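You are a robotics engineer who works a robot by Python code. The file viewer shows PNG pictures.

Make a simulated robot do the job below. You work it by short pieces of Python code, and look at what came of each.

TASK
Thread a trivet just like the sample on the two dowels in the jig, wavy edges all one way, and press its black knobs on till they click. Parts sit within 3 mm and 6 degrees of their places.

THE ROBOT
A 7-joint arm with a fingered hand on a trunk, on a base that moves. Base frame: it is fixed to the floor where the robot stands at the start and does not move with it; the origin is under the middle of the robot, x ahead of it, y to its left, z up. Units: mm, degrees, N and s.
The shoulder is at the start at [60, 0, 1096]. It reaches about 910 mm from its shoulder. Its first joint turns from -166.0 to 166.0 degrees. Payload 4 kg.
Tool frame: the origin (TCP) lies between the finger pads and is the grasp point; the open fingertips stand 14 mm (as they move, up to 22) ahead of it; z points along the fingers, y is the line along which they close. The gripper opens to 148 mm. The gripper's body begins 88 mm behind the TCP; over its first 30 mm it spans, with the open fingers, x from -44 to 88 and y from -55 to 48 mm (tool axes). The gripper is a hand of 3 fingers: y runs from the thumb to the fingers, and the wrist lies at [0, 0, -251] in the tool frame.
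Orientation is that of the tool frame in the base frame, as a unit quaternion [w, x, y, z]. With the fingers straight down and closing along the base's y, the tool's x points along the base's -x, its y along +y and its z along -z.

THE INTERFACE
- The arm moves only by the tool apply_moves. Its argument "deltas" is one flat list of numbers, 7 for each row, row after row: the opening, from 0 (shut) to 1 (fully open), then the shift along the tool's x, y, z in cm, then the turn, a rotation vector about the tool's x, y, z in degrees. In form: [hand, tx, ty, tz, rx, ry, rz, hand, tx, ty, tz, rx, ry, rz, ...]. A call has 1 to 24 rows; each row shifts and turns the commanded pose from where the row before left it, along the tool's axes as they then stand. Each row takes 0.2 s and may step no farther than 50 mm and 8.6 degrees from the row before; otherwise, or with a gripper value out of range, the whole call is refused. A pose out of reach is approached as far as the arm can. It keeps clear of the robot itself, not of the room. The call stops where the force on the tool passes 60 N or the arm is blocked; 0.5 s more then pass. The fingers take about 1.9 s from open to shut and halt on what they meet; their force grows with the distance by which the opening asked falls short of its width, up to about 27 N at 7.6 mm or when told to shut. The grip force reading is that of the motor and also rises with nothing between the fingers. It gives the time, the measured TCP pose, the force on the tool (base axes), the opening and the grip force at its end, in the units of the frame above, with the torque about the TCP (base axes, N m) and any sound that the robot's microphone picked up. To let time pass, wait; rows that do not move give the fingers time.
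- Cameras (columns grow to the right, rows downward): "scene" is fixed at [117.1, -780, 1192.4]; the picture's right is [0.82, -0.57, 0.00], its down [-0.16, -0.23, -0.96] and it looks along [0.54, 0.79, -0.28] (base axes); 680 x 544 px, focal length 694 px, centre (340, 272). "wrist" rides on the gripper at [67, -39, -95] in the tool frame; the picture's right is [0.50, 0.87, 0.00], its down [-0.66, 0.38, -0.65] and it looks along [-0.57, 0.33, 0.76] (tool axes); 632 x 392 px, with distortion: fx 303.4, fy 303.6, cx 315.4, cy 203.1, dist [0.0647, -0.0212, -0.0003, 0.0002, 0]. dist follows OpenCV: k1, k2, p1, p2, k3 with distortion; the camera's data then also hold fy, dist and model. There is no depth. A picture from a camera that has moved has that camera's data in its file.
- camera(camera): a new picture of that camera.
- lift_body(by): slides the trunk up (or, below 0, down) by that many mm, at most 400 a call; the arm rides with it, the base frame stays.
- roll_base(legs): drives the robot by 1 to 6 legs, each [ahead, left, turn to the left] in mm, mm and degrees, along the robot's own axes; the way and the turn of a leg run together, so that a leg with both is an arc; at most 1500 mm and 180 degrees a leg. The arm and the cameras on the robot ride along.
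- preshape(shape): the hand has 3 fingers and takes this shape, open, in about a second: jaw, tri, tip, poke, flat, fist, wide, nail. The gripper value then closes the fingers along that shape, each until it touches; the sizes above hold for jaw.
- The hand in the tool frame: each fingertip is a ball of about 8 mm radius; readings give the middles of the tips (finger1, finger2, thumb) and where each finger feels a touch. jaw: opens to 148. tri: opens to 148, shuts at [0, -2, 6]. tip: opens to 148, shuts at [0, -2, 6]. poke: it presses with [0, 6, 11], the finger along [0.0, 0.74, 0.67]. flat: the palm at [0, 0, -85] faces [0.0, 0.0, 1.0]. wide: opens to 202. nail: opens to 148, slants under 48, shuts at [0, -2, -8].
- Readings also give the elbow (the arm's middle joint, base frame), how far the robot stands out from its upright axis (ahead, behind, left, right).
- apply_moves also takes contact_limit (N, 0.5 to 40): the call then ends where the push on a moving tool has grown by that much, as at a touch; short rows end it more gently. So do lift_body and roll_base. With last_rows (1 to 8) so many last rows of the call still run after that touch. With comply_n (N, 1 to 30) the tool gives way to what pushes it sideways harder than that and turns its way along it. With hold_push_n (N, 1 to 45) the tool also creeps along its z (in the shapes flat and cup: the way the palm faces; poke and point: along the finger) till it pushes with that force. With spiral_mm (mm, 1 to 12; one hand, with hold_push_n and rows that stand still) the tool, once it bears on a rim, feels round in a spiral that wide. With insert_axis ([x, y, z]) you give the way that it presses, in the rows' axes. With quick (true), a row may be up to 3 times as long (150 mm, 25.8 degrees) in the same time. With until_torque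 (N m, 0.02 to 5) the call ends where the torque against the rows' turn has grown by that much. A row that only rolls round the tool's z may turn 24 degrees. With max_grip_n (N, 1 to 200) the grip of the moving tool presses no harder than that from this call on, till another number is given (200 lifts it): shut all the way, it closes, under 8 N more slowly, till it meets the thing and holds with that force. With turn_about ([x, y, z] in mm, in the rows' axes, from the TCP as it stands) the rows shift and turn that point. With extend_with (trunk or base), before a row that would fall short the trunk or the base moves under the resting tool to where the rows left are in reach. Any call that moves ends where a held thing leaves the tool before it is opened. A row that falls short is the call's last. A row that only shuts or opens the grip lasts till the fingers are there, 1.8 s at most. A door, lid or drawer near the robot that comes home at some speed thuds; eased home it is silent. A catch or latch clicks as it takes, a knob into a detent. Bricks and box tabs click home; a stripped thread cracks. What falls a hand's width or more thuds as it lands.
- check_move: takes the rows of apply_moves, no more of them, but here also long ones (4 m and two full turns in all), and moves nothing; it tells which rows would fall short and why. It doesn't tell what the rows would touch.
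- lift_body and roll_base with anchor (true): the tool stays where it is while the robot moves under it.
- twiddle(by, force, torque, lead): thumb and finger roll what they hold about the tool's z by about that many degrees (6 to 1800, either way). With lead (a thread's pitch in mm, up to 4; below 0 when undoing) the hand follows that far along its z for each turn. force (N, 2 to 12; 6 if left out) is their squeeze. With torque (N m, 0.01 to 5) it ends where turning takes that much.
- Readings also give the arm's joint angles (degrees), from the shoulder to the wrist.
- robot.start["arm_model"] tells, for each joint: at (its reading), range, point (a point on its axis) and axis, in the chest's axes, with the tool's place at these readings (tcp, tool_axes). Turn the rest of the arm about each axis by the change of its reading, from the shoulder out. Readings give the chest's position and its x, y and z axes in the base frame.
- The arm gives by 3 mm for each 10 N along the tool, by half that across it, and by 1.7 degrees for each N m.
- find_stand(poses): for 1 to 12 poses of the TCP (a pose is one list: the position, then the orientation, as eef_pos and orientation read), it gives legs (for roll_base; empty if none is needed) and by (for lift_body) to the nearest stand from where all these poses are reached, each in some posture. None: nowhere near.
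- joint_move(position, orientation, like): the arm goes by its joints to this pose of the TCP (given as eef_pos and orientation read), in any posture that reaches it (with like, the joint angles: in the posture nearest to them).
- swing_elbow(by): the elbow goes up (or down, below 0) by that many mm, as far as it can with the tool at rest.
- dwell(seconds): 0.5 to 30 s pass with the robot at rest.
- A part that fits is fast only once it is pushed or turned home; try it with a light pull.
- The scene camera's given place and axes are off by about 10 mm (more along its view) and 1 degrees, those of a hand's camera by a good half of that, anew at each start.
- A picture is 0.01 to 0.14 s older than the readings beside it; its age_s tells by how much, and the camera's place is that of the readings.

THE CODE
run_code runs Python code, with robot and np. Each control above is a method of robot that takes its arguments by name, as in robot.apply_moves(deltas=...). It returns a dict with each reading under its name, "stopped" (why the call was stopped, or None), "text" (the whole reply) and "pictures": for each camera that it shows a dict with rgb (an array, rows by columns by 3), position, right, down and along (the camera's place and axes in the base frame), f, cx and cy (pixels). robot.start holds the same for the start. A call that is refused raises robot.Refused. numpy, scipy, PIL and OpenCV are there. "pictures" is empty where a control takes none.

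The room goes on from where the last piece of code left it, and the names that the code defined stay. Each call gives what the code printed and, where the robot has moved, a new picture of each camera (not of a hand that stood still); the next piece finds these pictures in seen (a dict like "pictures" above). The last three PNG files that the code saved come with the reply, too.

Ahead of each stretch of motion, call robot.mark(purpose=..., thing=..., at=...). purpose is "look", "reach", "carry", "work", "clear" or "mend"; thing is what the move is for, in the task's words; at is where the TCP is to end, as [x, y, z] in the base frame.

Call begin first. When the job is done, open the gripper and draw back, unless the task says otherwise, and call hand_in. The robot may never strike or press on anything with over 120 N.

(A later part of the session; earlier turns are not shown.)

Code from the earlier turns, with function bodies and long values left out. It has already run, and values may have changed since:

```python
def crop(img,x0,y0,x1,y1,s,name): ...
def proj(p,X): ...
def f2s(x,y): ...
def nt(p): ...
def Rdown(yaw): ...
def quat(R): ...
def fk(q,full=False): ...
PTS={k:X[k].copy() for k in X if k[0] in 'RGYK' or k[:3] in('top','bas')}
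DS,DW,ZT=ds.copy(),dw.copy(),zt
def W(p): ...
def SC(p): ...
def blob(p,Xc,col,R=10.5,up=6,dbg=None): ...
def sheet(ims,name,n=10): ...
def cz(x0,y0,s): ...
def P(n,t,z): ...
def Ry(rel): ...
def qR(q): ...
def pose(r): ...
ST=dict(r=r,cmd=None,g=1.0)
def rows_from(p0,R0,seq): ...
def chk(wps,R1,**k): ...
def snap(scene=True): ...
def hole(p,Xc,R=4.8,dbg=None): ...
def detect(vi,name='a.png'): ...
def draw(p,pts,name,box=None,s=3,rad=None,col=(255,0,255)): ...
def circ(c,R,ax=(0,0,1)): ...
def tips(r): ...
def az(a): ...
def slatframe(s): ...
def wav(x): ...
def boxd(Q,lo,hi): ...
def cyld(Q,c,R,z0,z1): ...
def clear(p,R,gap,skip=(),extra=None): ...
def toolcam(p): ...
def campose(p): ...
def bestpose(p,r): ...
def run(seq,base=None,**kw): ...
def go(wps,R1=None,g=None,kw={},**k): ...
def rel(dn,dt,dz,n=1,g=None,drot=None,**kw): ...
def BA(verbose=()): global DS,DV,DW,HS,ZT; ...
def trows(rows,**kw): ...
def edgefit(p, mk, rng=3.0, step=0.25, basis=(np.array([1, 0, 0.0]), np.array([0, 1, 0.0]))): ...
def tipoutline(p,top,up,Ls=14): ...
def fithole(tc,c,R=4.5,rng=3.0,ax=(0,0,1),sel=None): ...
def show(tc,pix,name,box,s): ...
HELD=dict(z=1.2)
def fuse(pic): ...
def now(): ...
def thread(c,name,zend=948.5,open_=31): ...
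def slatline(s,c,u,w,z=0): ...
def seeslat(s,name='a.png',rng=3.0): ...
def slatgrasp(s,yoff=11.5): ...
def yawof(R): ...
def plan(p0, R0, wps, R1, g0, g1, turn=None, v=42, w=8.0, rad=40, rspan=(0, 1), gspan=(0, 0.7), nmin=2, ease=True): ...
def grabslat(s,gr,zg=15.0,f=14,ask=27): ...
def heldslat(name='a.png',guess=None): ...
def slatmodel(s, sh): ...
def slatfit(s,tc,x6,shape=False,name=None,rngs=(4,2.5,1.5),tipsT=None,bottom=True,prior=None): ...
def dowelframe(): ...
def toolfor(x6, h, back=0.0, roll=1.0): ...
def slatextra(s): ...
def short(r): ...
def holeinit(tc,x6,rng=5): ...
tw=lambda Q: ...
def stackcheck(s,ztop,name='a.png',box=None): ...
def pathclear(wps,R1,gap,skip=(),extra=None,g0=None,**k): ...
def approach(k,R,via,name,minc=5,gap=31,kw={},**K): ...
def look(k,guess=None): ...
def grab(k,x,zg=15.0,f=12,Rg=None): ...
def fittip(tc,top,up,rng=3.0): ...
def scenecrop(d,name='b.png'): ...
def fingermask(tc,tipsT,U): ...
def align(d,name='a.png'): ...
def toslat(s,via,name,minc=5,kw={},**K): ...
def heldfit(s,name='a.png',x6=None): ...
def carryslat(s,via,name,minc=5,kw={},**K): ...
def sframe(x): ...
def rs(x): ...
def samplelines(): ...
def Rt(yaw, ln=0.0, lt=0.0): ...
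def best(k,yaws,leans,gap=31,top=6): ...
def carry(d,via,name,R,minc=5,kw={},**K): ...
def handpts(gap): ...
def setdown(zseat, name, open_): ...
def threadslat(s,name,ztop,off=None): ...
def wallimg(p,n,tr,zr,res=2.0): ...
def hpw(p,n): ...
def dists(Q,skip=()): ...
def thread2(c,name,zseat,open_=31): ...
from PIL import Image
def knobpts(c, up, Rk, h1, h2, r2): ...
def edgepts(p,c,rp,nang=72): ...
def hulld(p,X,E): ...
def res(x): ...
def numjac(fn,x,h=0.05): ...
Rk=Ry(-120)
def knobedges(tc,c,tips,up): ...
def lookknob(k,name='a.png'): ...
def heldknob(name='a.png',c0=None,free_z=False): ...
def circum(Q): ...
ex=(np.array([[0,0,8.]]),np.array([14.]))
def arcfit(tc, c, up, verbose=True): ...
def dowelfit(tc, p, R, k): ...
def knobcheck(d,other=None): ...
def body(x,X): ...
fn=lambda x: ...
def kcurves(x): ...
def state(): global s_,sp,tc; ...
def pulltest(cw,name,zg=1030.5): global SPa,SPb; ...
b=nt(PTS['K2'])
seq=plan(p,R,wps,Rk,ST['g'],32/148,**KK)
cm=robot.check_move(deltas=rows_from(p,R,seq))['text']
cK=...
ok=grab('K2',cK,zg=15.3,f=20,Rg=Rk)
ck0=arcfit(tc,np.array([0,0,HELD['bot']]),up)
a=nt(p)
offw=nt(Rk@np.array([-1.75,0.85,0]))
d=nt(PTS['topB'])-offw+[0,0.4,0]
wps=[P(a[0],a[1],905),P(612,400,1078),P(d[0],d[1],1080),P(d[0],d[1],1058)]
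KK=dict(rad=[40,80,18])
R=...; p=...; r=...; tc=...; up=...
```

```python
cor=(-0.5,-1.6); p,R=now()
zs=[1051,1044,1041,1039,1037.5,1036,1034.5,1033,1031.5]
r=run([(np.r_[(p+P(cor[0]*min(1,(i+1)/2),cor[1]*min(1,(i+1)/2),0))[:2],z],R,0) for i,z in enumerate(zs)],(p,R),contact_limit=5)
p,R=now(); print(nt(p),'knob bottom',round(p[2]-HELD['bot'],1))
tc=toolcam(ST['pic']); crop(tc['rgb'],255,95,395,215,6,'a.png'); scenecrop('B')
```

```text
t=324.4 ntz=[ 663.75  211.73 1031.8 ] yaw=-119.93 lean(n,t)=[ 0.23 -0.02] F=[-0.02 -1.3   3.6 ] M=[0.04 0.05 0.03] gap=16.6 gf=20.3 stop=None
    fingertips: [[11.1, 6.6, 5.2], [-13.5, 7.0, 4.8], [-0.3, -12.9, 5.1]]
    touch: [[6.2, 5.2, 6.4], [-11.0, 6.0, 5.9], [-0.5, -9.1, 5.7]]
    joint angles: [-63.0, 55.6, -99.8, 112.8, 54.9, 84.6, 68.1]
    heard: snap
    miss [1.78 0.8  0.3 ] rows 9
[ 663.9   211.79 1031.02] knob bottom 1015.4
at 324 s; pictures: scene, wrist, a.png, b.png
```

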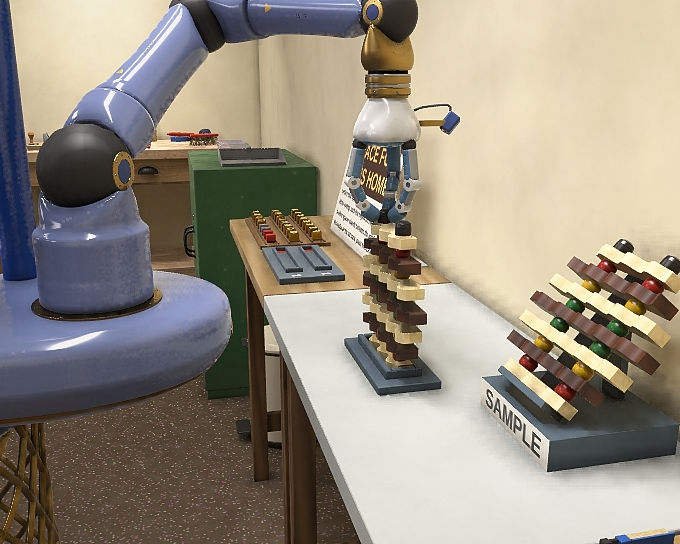

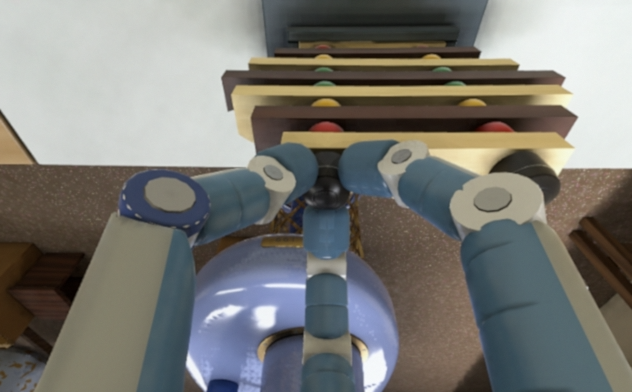

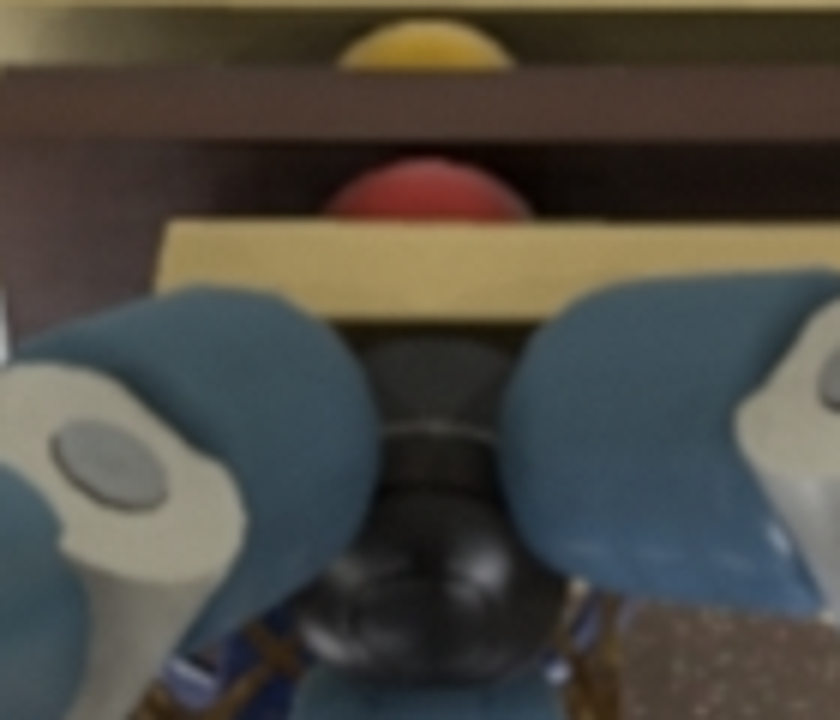

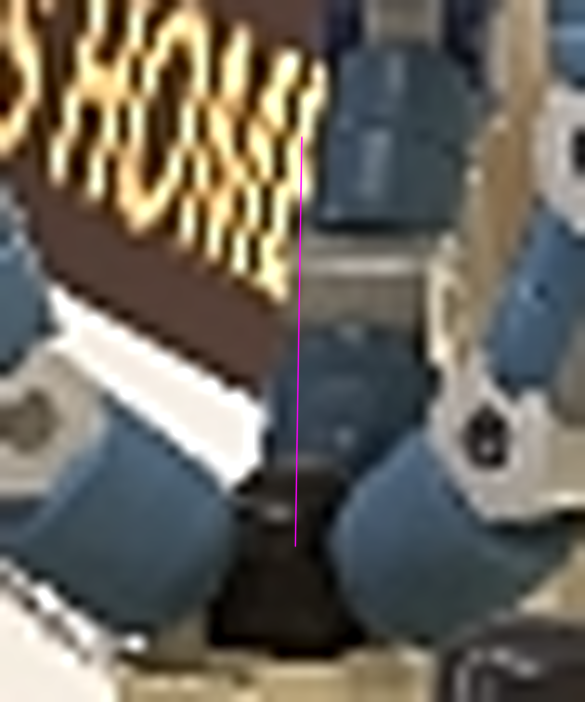

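```python
p,R=now(); robot.mark(purpose="work",thing="second black knob",at=[float(v) for v in p])
r=trows([(0,0,1.5),(0,0,1.5),(0,0,0),(0,0,0)]); print(nt(now()[0]))
SPa=robot.camera(camera='scene')['pictures']['scene']
up_=max(r['force'][2],0)*0.3+2.6; print('rise',up_)
r=trows([(0,0,-up_/3)]*3+[(0,0,0),(0,0,0)]); print(nt(now()[0]))
SPb=robot.camera(camera='scene')['pictures']['scene']
Image.fromarray(np.hstack([SPa['rgb'][200:385,350:440],SPb['rgb'][200:385,350:440]])).resize((180*6,185*6),Image.BICUBIC).save('a.png')
```

```text
t=325.3 ntz=[ 663.55  212.51 1031.  ] yaw=-119.93 lean(n,t)=[ 0.23 -0.02] F=[ 0.76 -2.17  8.3 ] M=[0.04 0.07 0.02] gap=16.9 gf=20.1 stop=None
    mean force: [-0.7, -1.38, 8.69]
    fingertips: [[11.1, 6.6, 5.2], [-14.2, 8.5, 5.0], [-0.3, -12.9, 5.1]]
    touch: [[8.0, 5.6, 5.8], [-10.6, 6.6, 5.8], [-0.4, -9.7, 5.9]]
    joint angles: [-63.0, 55.7, -99.6, 112.9, 55.0, 84.5, 68.1]
[ 663.9   212.89 1030.4 ]
rise 5.09
t=326.6 ntz=[ 663.53  212.82 1031.9 ] yaw=-119.93 lean(n,t)=[ 0.11 -0.01] F=[ 0.26  0.43 -3.  ] M=[-0.02  0.02  0.03] gap=16.9 gf=19.8 stop=None
    mean force: [-0.91, -0.6, -1.7]
    fingertips: [[11.1, 6.6, 5.2], [-14.0, 7.6, 5.3], [-0.3, -12.9, 5.1]]
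    touch: [[6.8, 5.2, 6.3], [-9.5, 6.0, 5.6], [-0.9, -9.1, 6.6]]
    joint angles: [-63.1, 55.5, -99.7, 112.9, 54.8, 84.6, 68.2]
[ 663.85  213.22 1031.52]
at 327 s; pictures: scene, wrist, a.png
```

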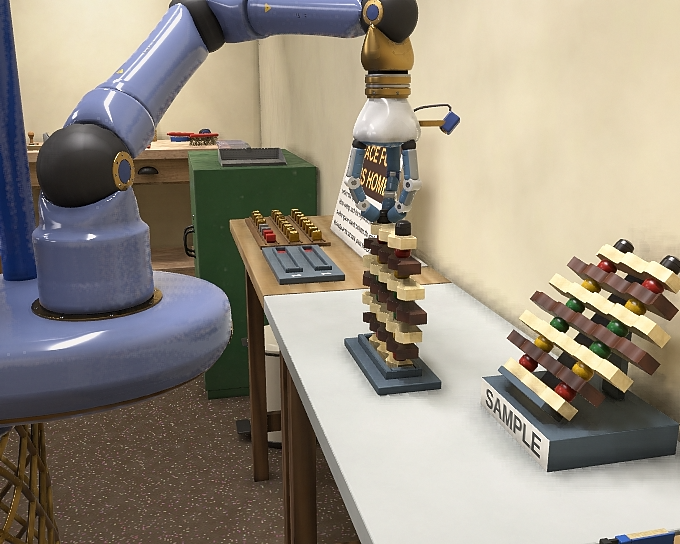

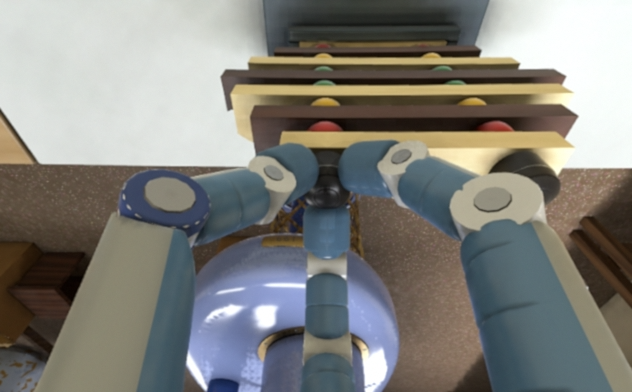

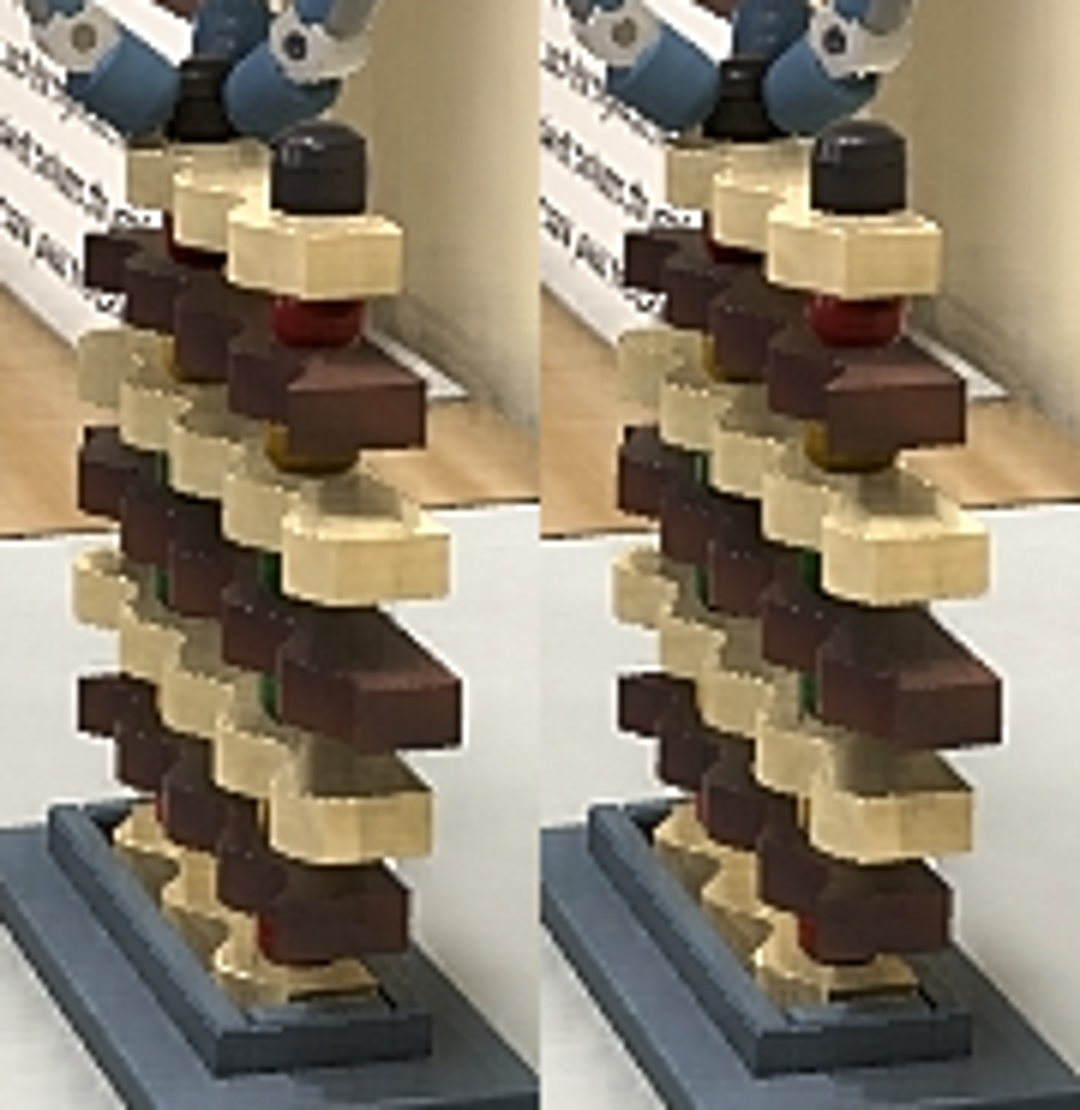

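```python
p,R=now(); a=nt(p); end=P(590,215,1130)
robot.mark(purpose="clear",thing="second black knob",at=[float(v) for v in end])
r=trows([(0,0,1.0)]); ST['g']=34/148; r=trows([(0,0,0)])
if 'touch' not in r and r['finger_gap']>30 and abs(r['force'][2])<2.5:
    p,R=now(); a=nt(p); wps=[P(a[0],a[1],1095),end]; KK=dict(rad=[30],gspan=(0.3,1.0))
    seq=plan(p,R,wps,Rk,ST['g'],70/148,**KK); print([(nt(q).round().tolist(),round(g*148)) for q,_,g in seq])
    cm=robot.check_move(deltas=rows_from(p,R,seq))['text']; print(cm)
    if 'every row is in reach' in cm: r=go(wps,Rk,g=70,**KK)
sp=robot.camera(camera='scene')['pictures']['scene']
crop(sp['rgb'],330,205,680,480,4,'a.png')
crop(sp['rgb'],355,205,430,275,13,'b.png')
```

```text
t=327.0 ntz=[ 663.57  212.73 1031.7 ] yaw=-119.93 lean(n,t)=[ 0.23 -0.02] F=[ 0.57 -0.63  0.8 ] M=[-0.01  0.05 -0.03] gap=16.9 gf=20.1 stop=None
    fingertips: [[11.1, 6.6, 5.2], [-14.0, 7.6, 5.3], [-0.3, -12.9, 5.1]]
    touch: [[5.7, 4.6, 6.2], [-10.8, 5.5, 6.0], [-0.3, -9.1, 5.7]]
    joint angles: [-63.1, 55.5, -99.7, 112.9, 54.9, 84.6, 68.2]
t=328.4 ntz=[ 663.59  212.95 1031.7 ] yaw=-119.93 lean(n,t)=[ 0.23 -0.02] F=[-0.35 -0.46  0.3 ] M=[ 0.02 -0.01  0.01] gap=35.3 gf=0.1 stop=None
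    mean force: [-0.09, -0.52, 0.33]
    fingertips: [[21.1, 11.4, 4.5], [-22.0, 13.3, 5.0], [-0.2, -24.2, 6.0]]
    joint angles: [-63.2, 55.5, -99.7, 112.9, 54.9, 84.5, 68.2]
[([664.0, 213.0, 1051.0], 34), ([660.0, 213.0, 1086.0], 39), ([634.0, 214.0, 1109.0], 52), ([601.0, 215.0, 1125.0], 65), ([590.0, 215.0, 1130.0], 70)]
every row is in reach
fingertips at the last pose, as now bent (base frame): [[631.0, -43.0, 1127.0], [603.0, -10.0, 1127.0], [646.0, -4.0, 1126.0]]
t=329.9 ntz=[ 589.72  213.58 1133.2 ] yaw=-119.93 lean(n,t)=[0. 0.] F=[ 1.71  0.57 -0.8 ] M=[-0.    0.01 -0.02] gap=69.2 gf=0.0 stop=None
    fingertips: [[35.8, 21.2, 6.2], [-35.8, 21.0, 4.9], [0.3, -43.1, 6.1]]
    joint angles: [-75.1, 50.4, -120.0, 113.6, 42.2, 95.7, 67.3]
    miss [-0.28 -1.42  3.2 ] rows 5
at 330 s; pictures: scene, wrist, a.png, b.png
```

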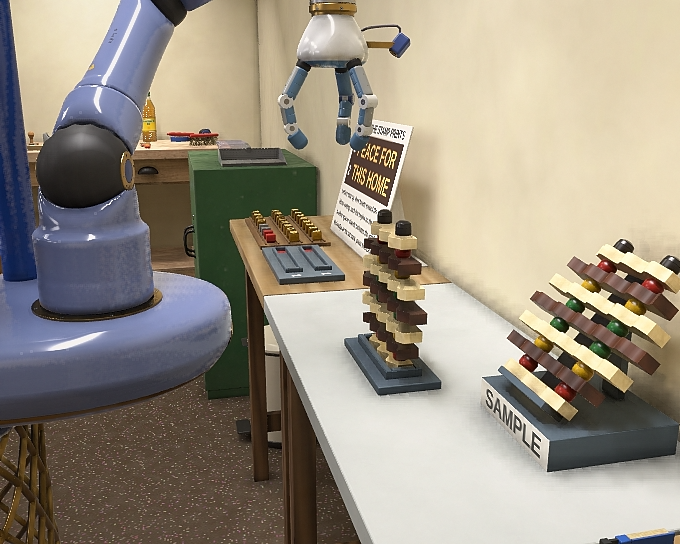

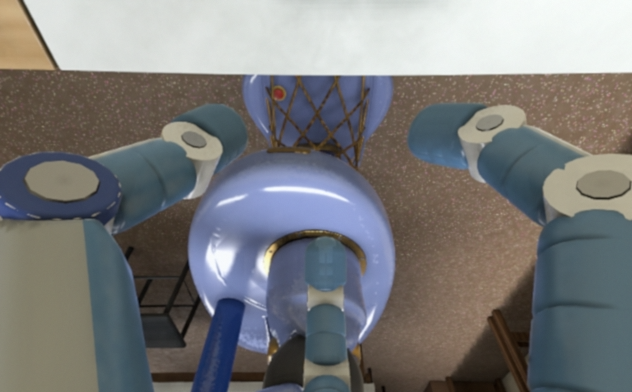

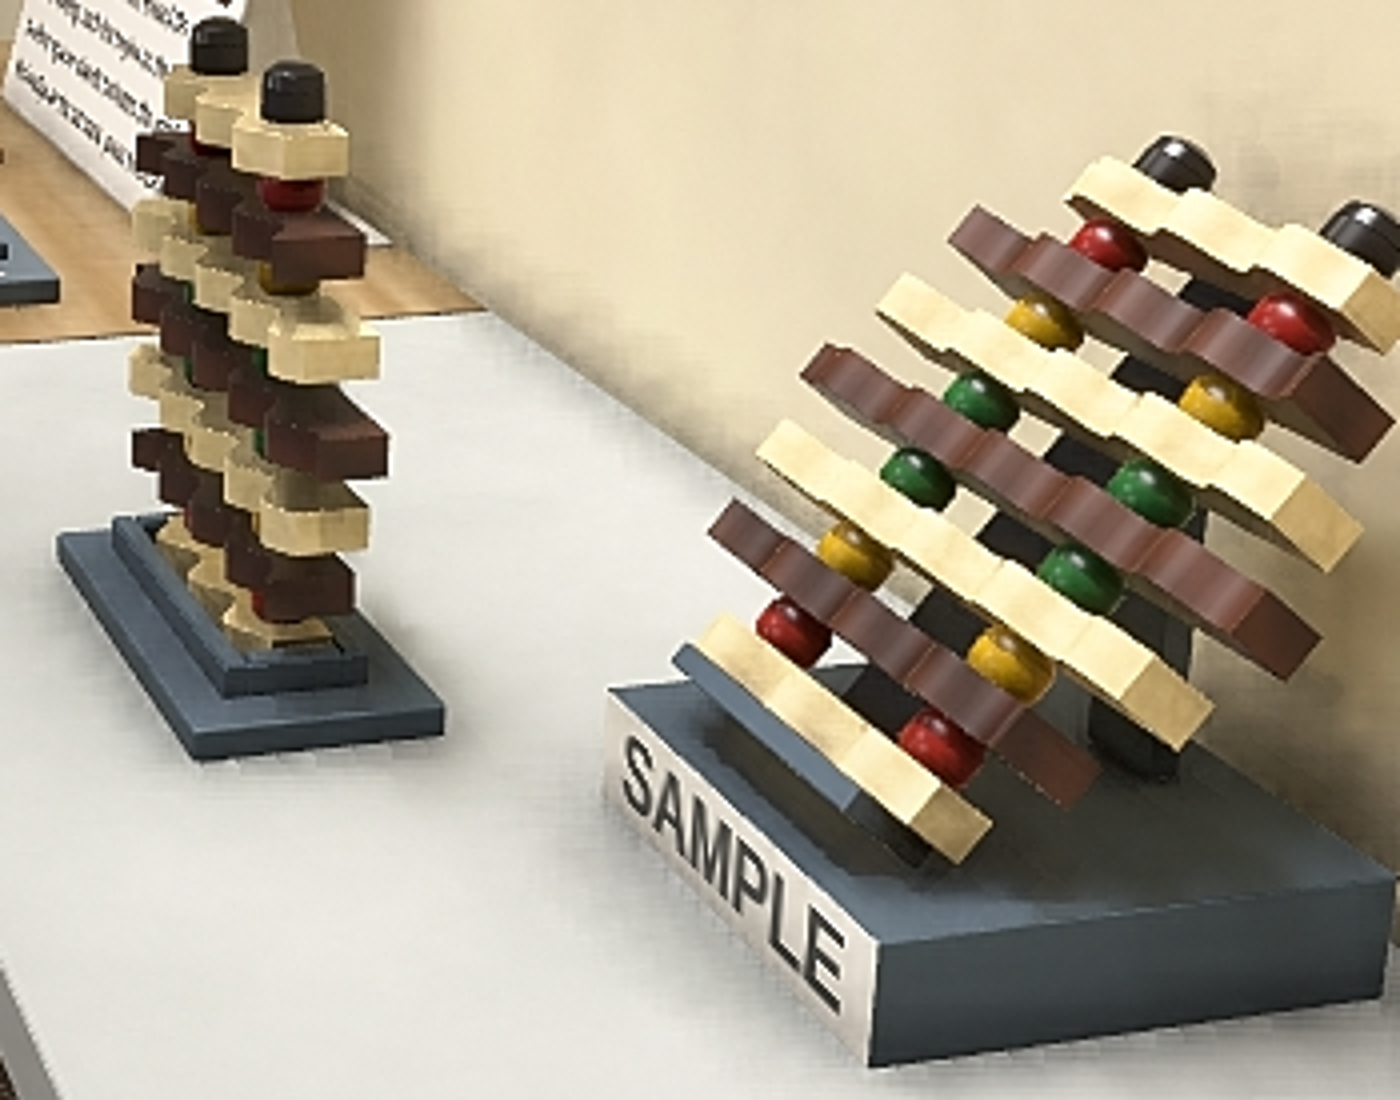

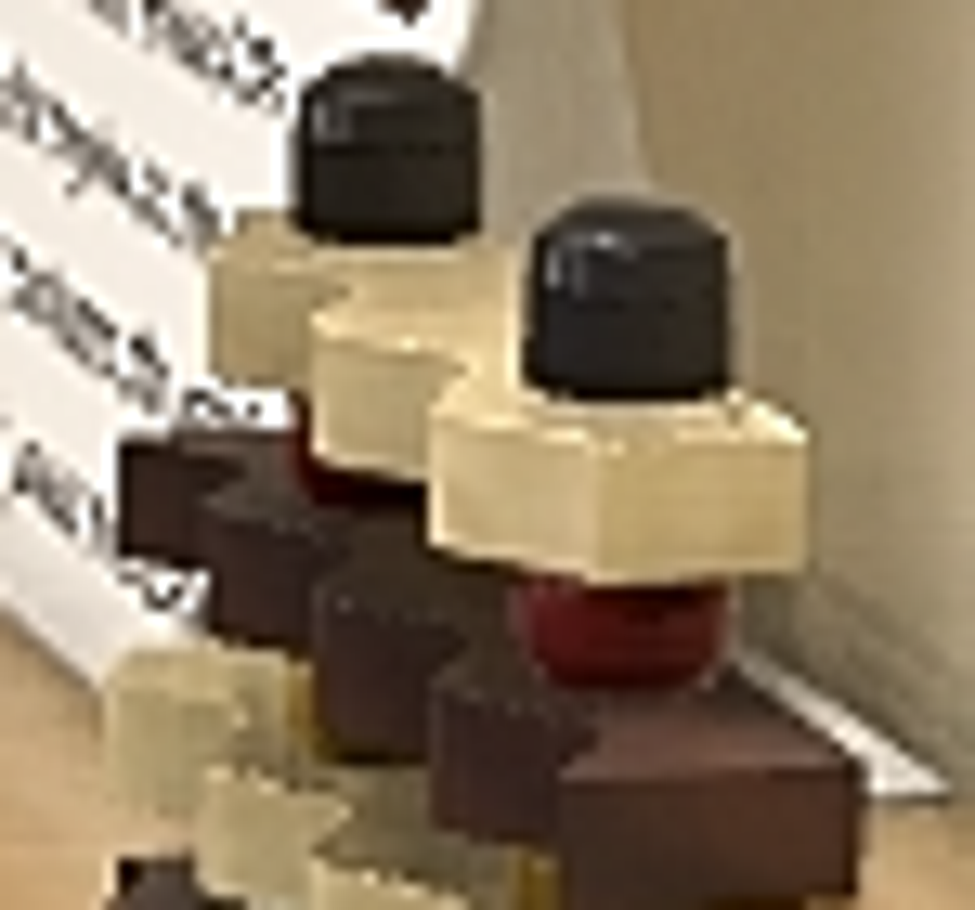

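```python
s_=SC(sp)
cv=[]
for d in 'AB':
    c=np.r_[PTS['top'+d][:2],1015.0]; cv+=[circ(c,10),circ(c+[0,0,17.5],4.3)]
draw(s_,cv,'a.png',(365,203,420,250),16)
s0=robot.start['pictures']['scene']['rgb']
Image.fromarray(np.hstack([s0[110:544,220:680],sp['rgb'][110:544,220:680]])).resize((1610,760),Image.LANCZOS).save('b.png')
```

```text
at 330 s; pictures: a.png, b.png
```

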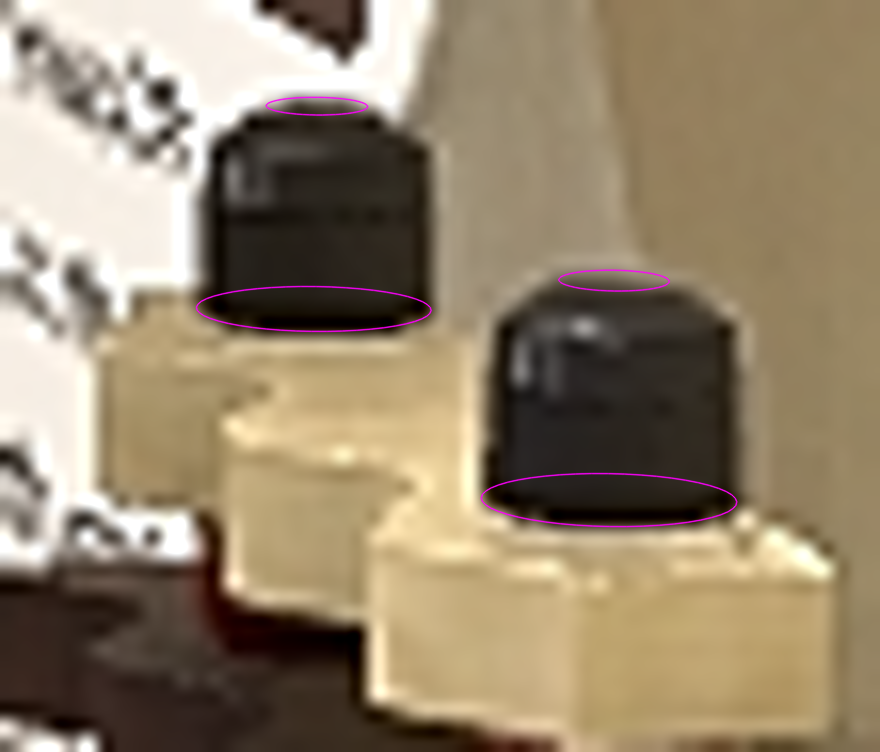

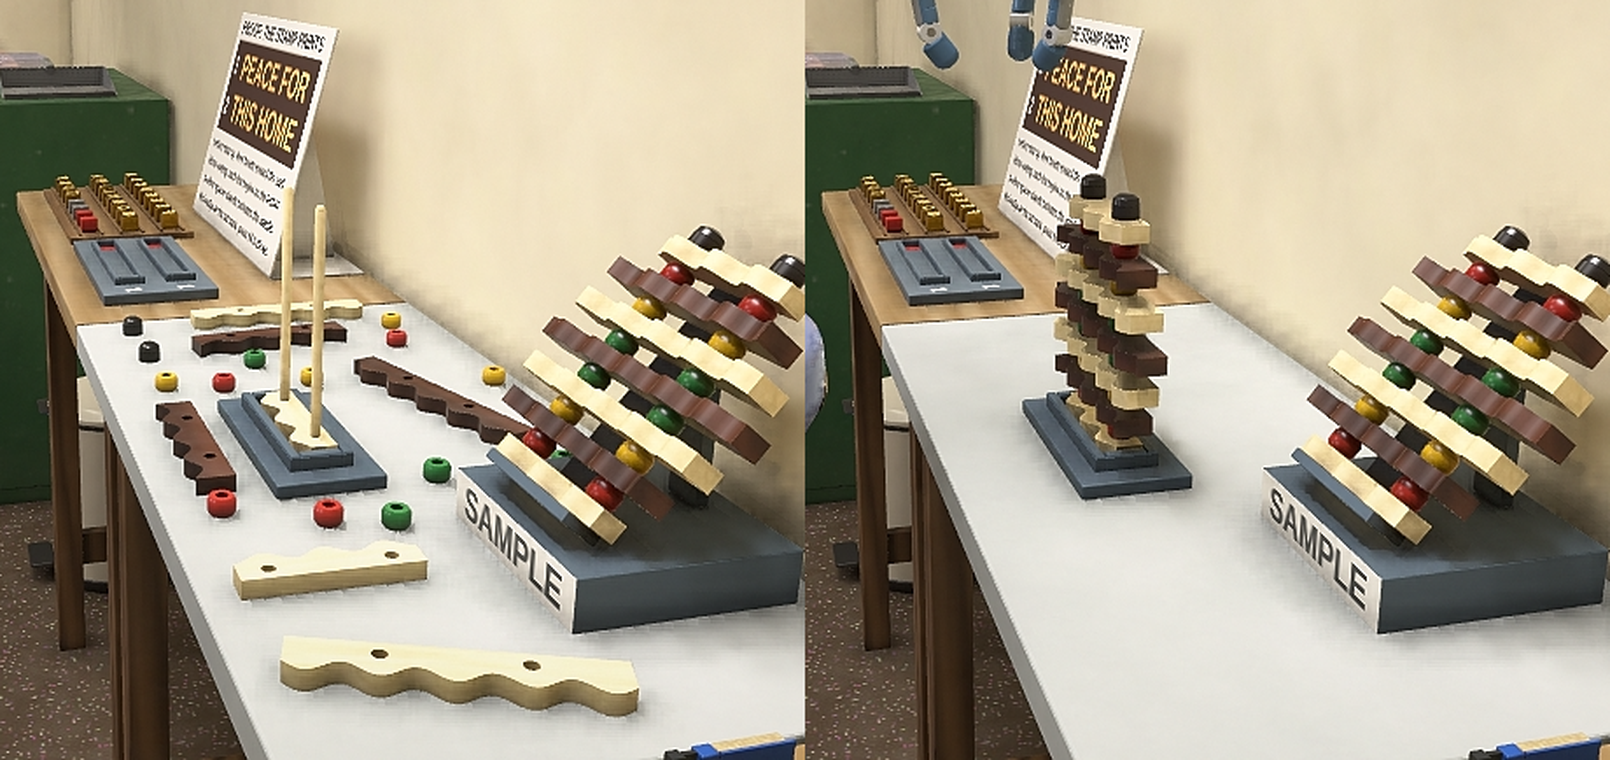

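Request:
hand_in()

```text
Handed in.
```

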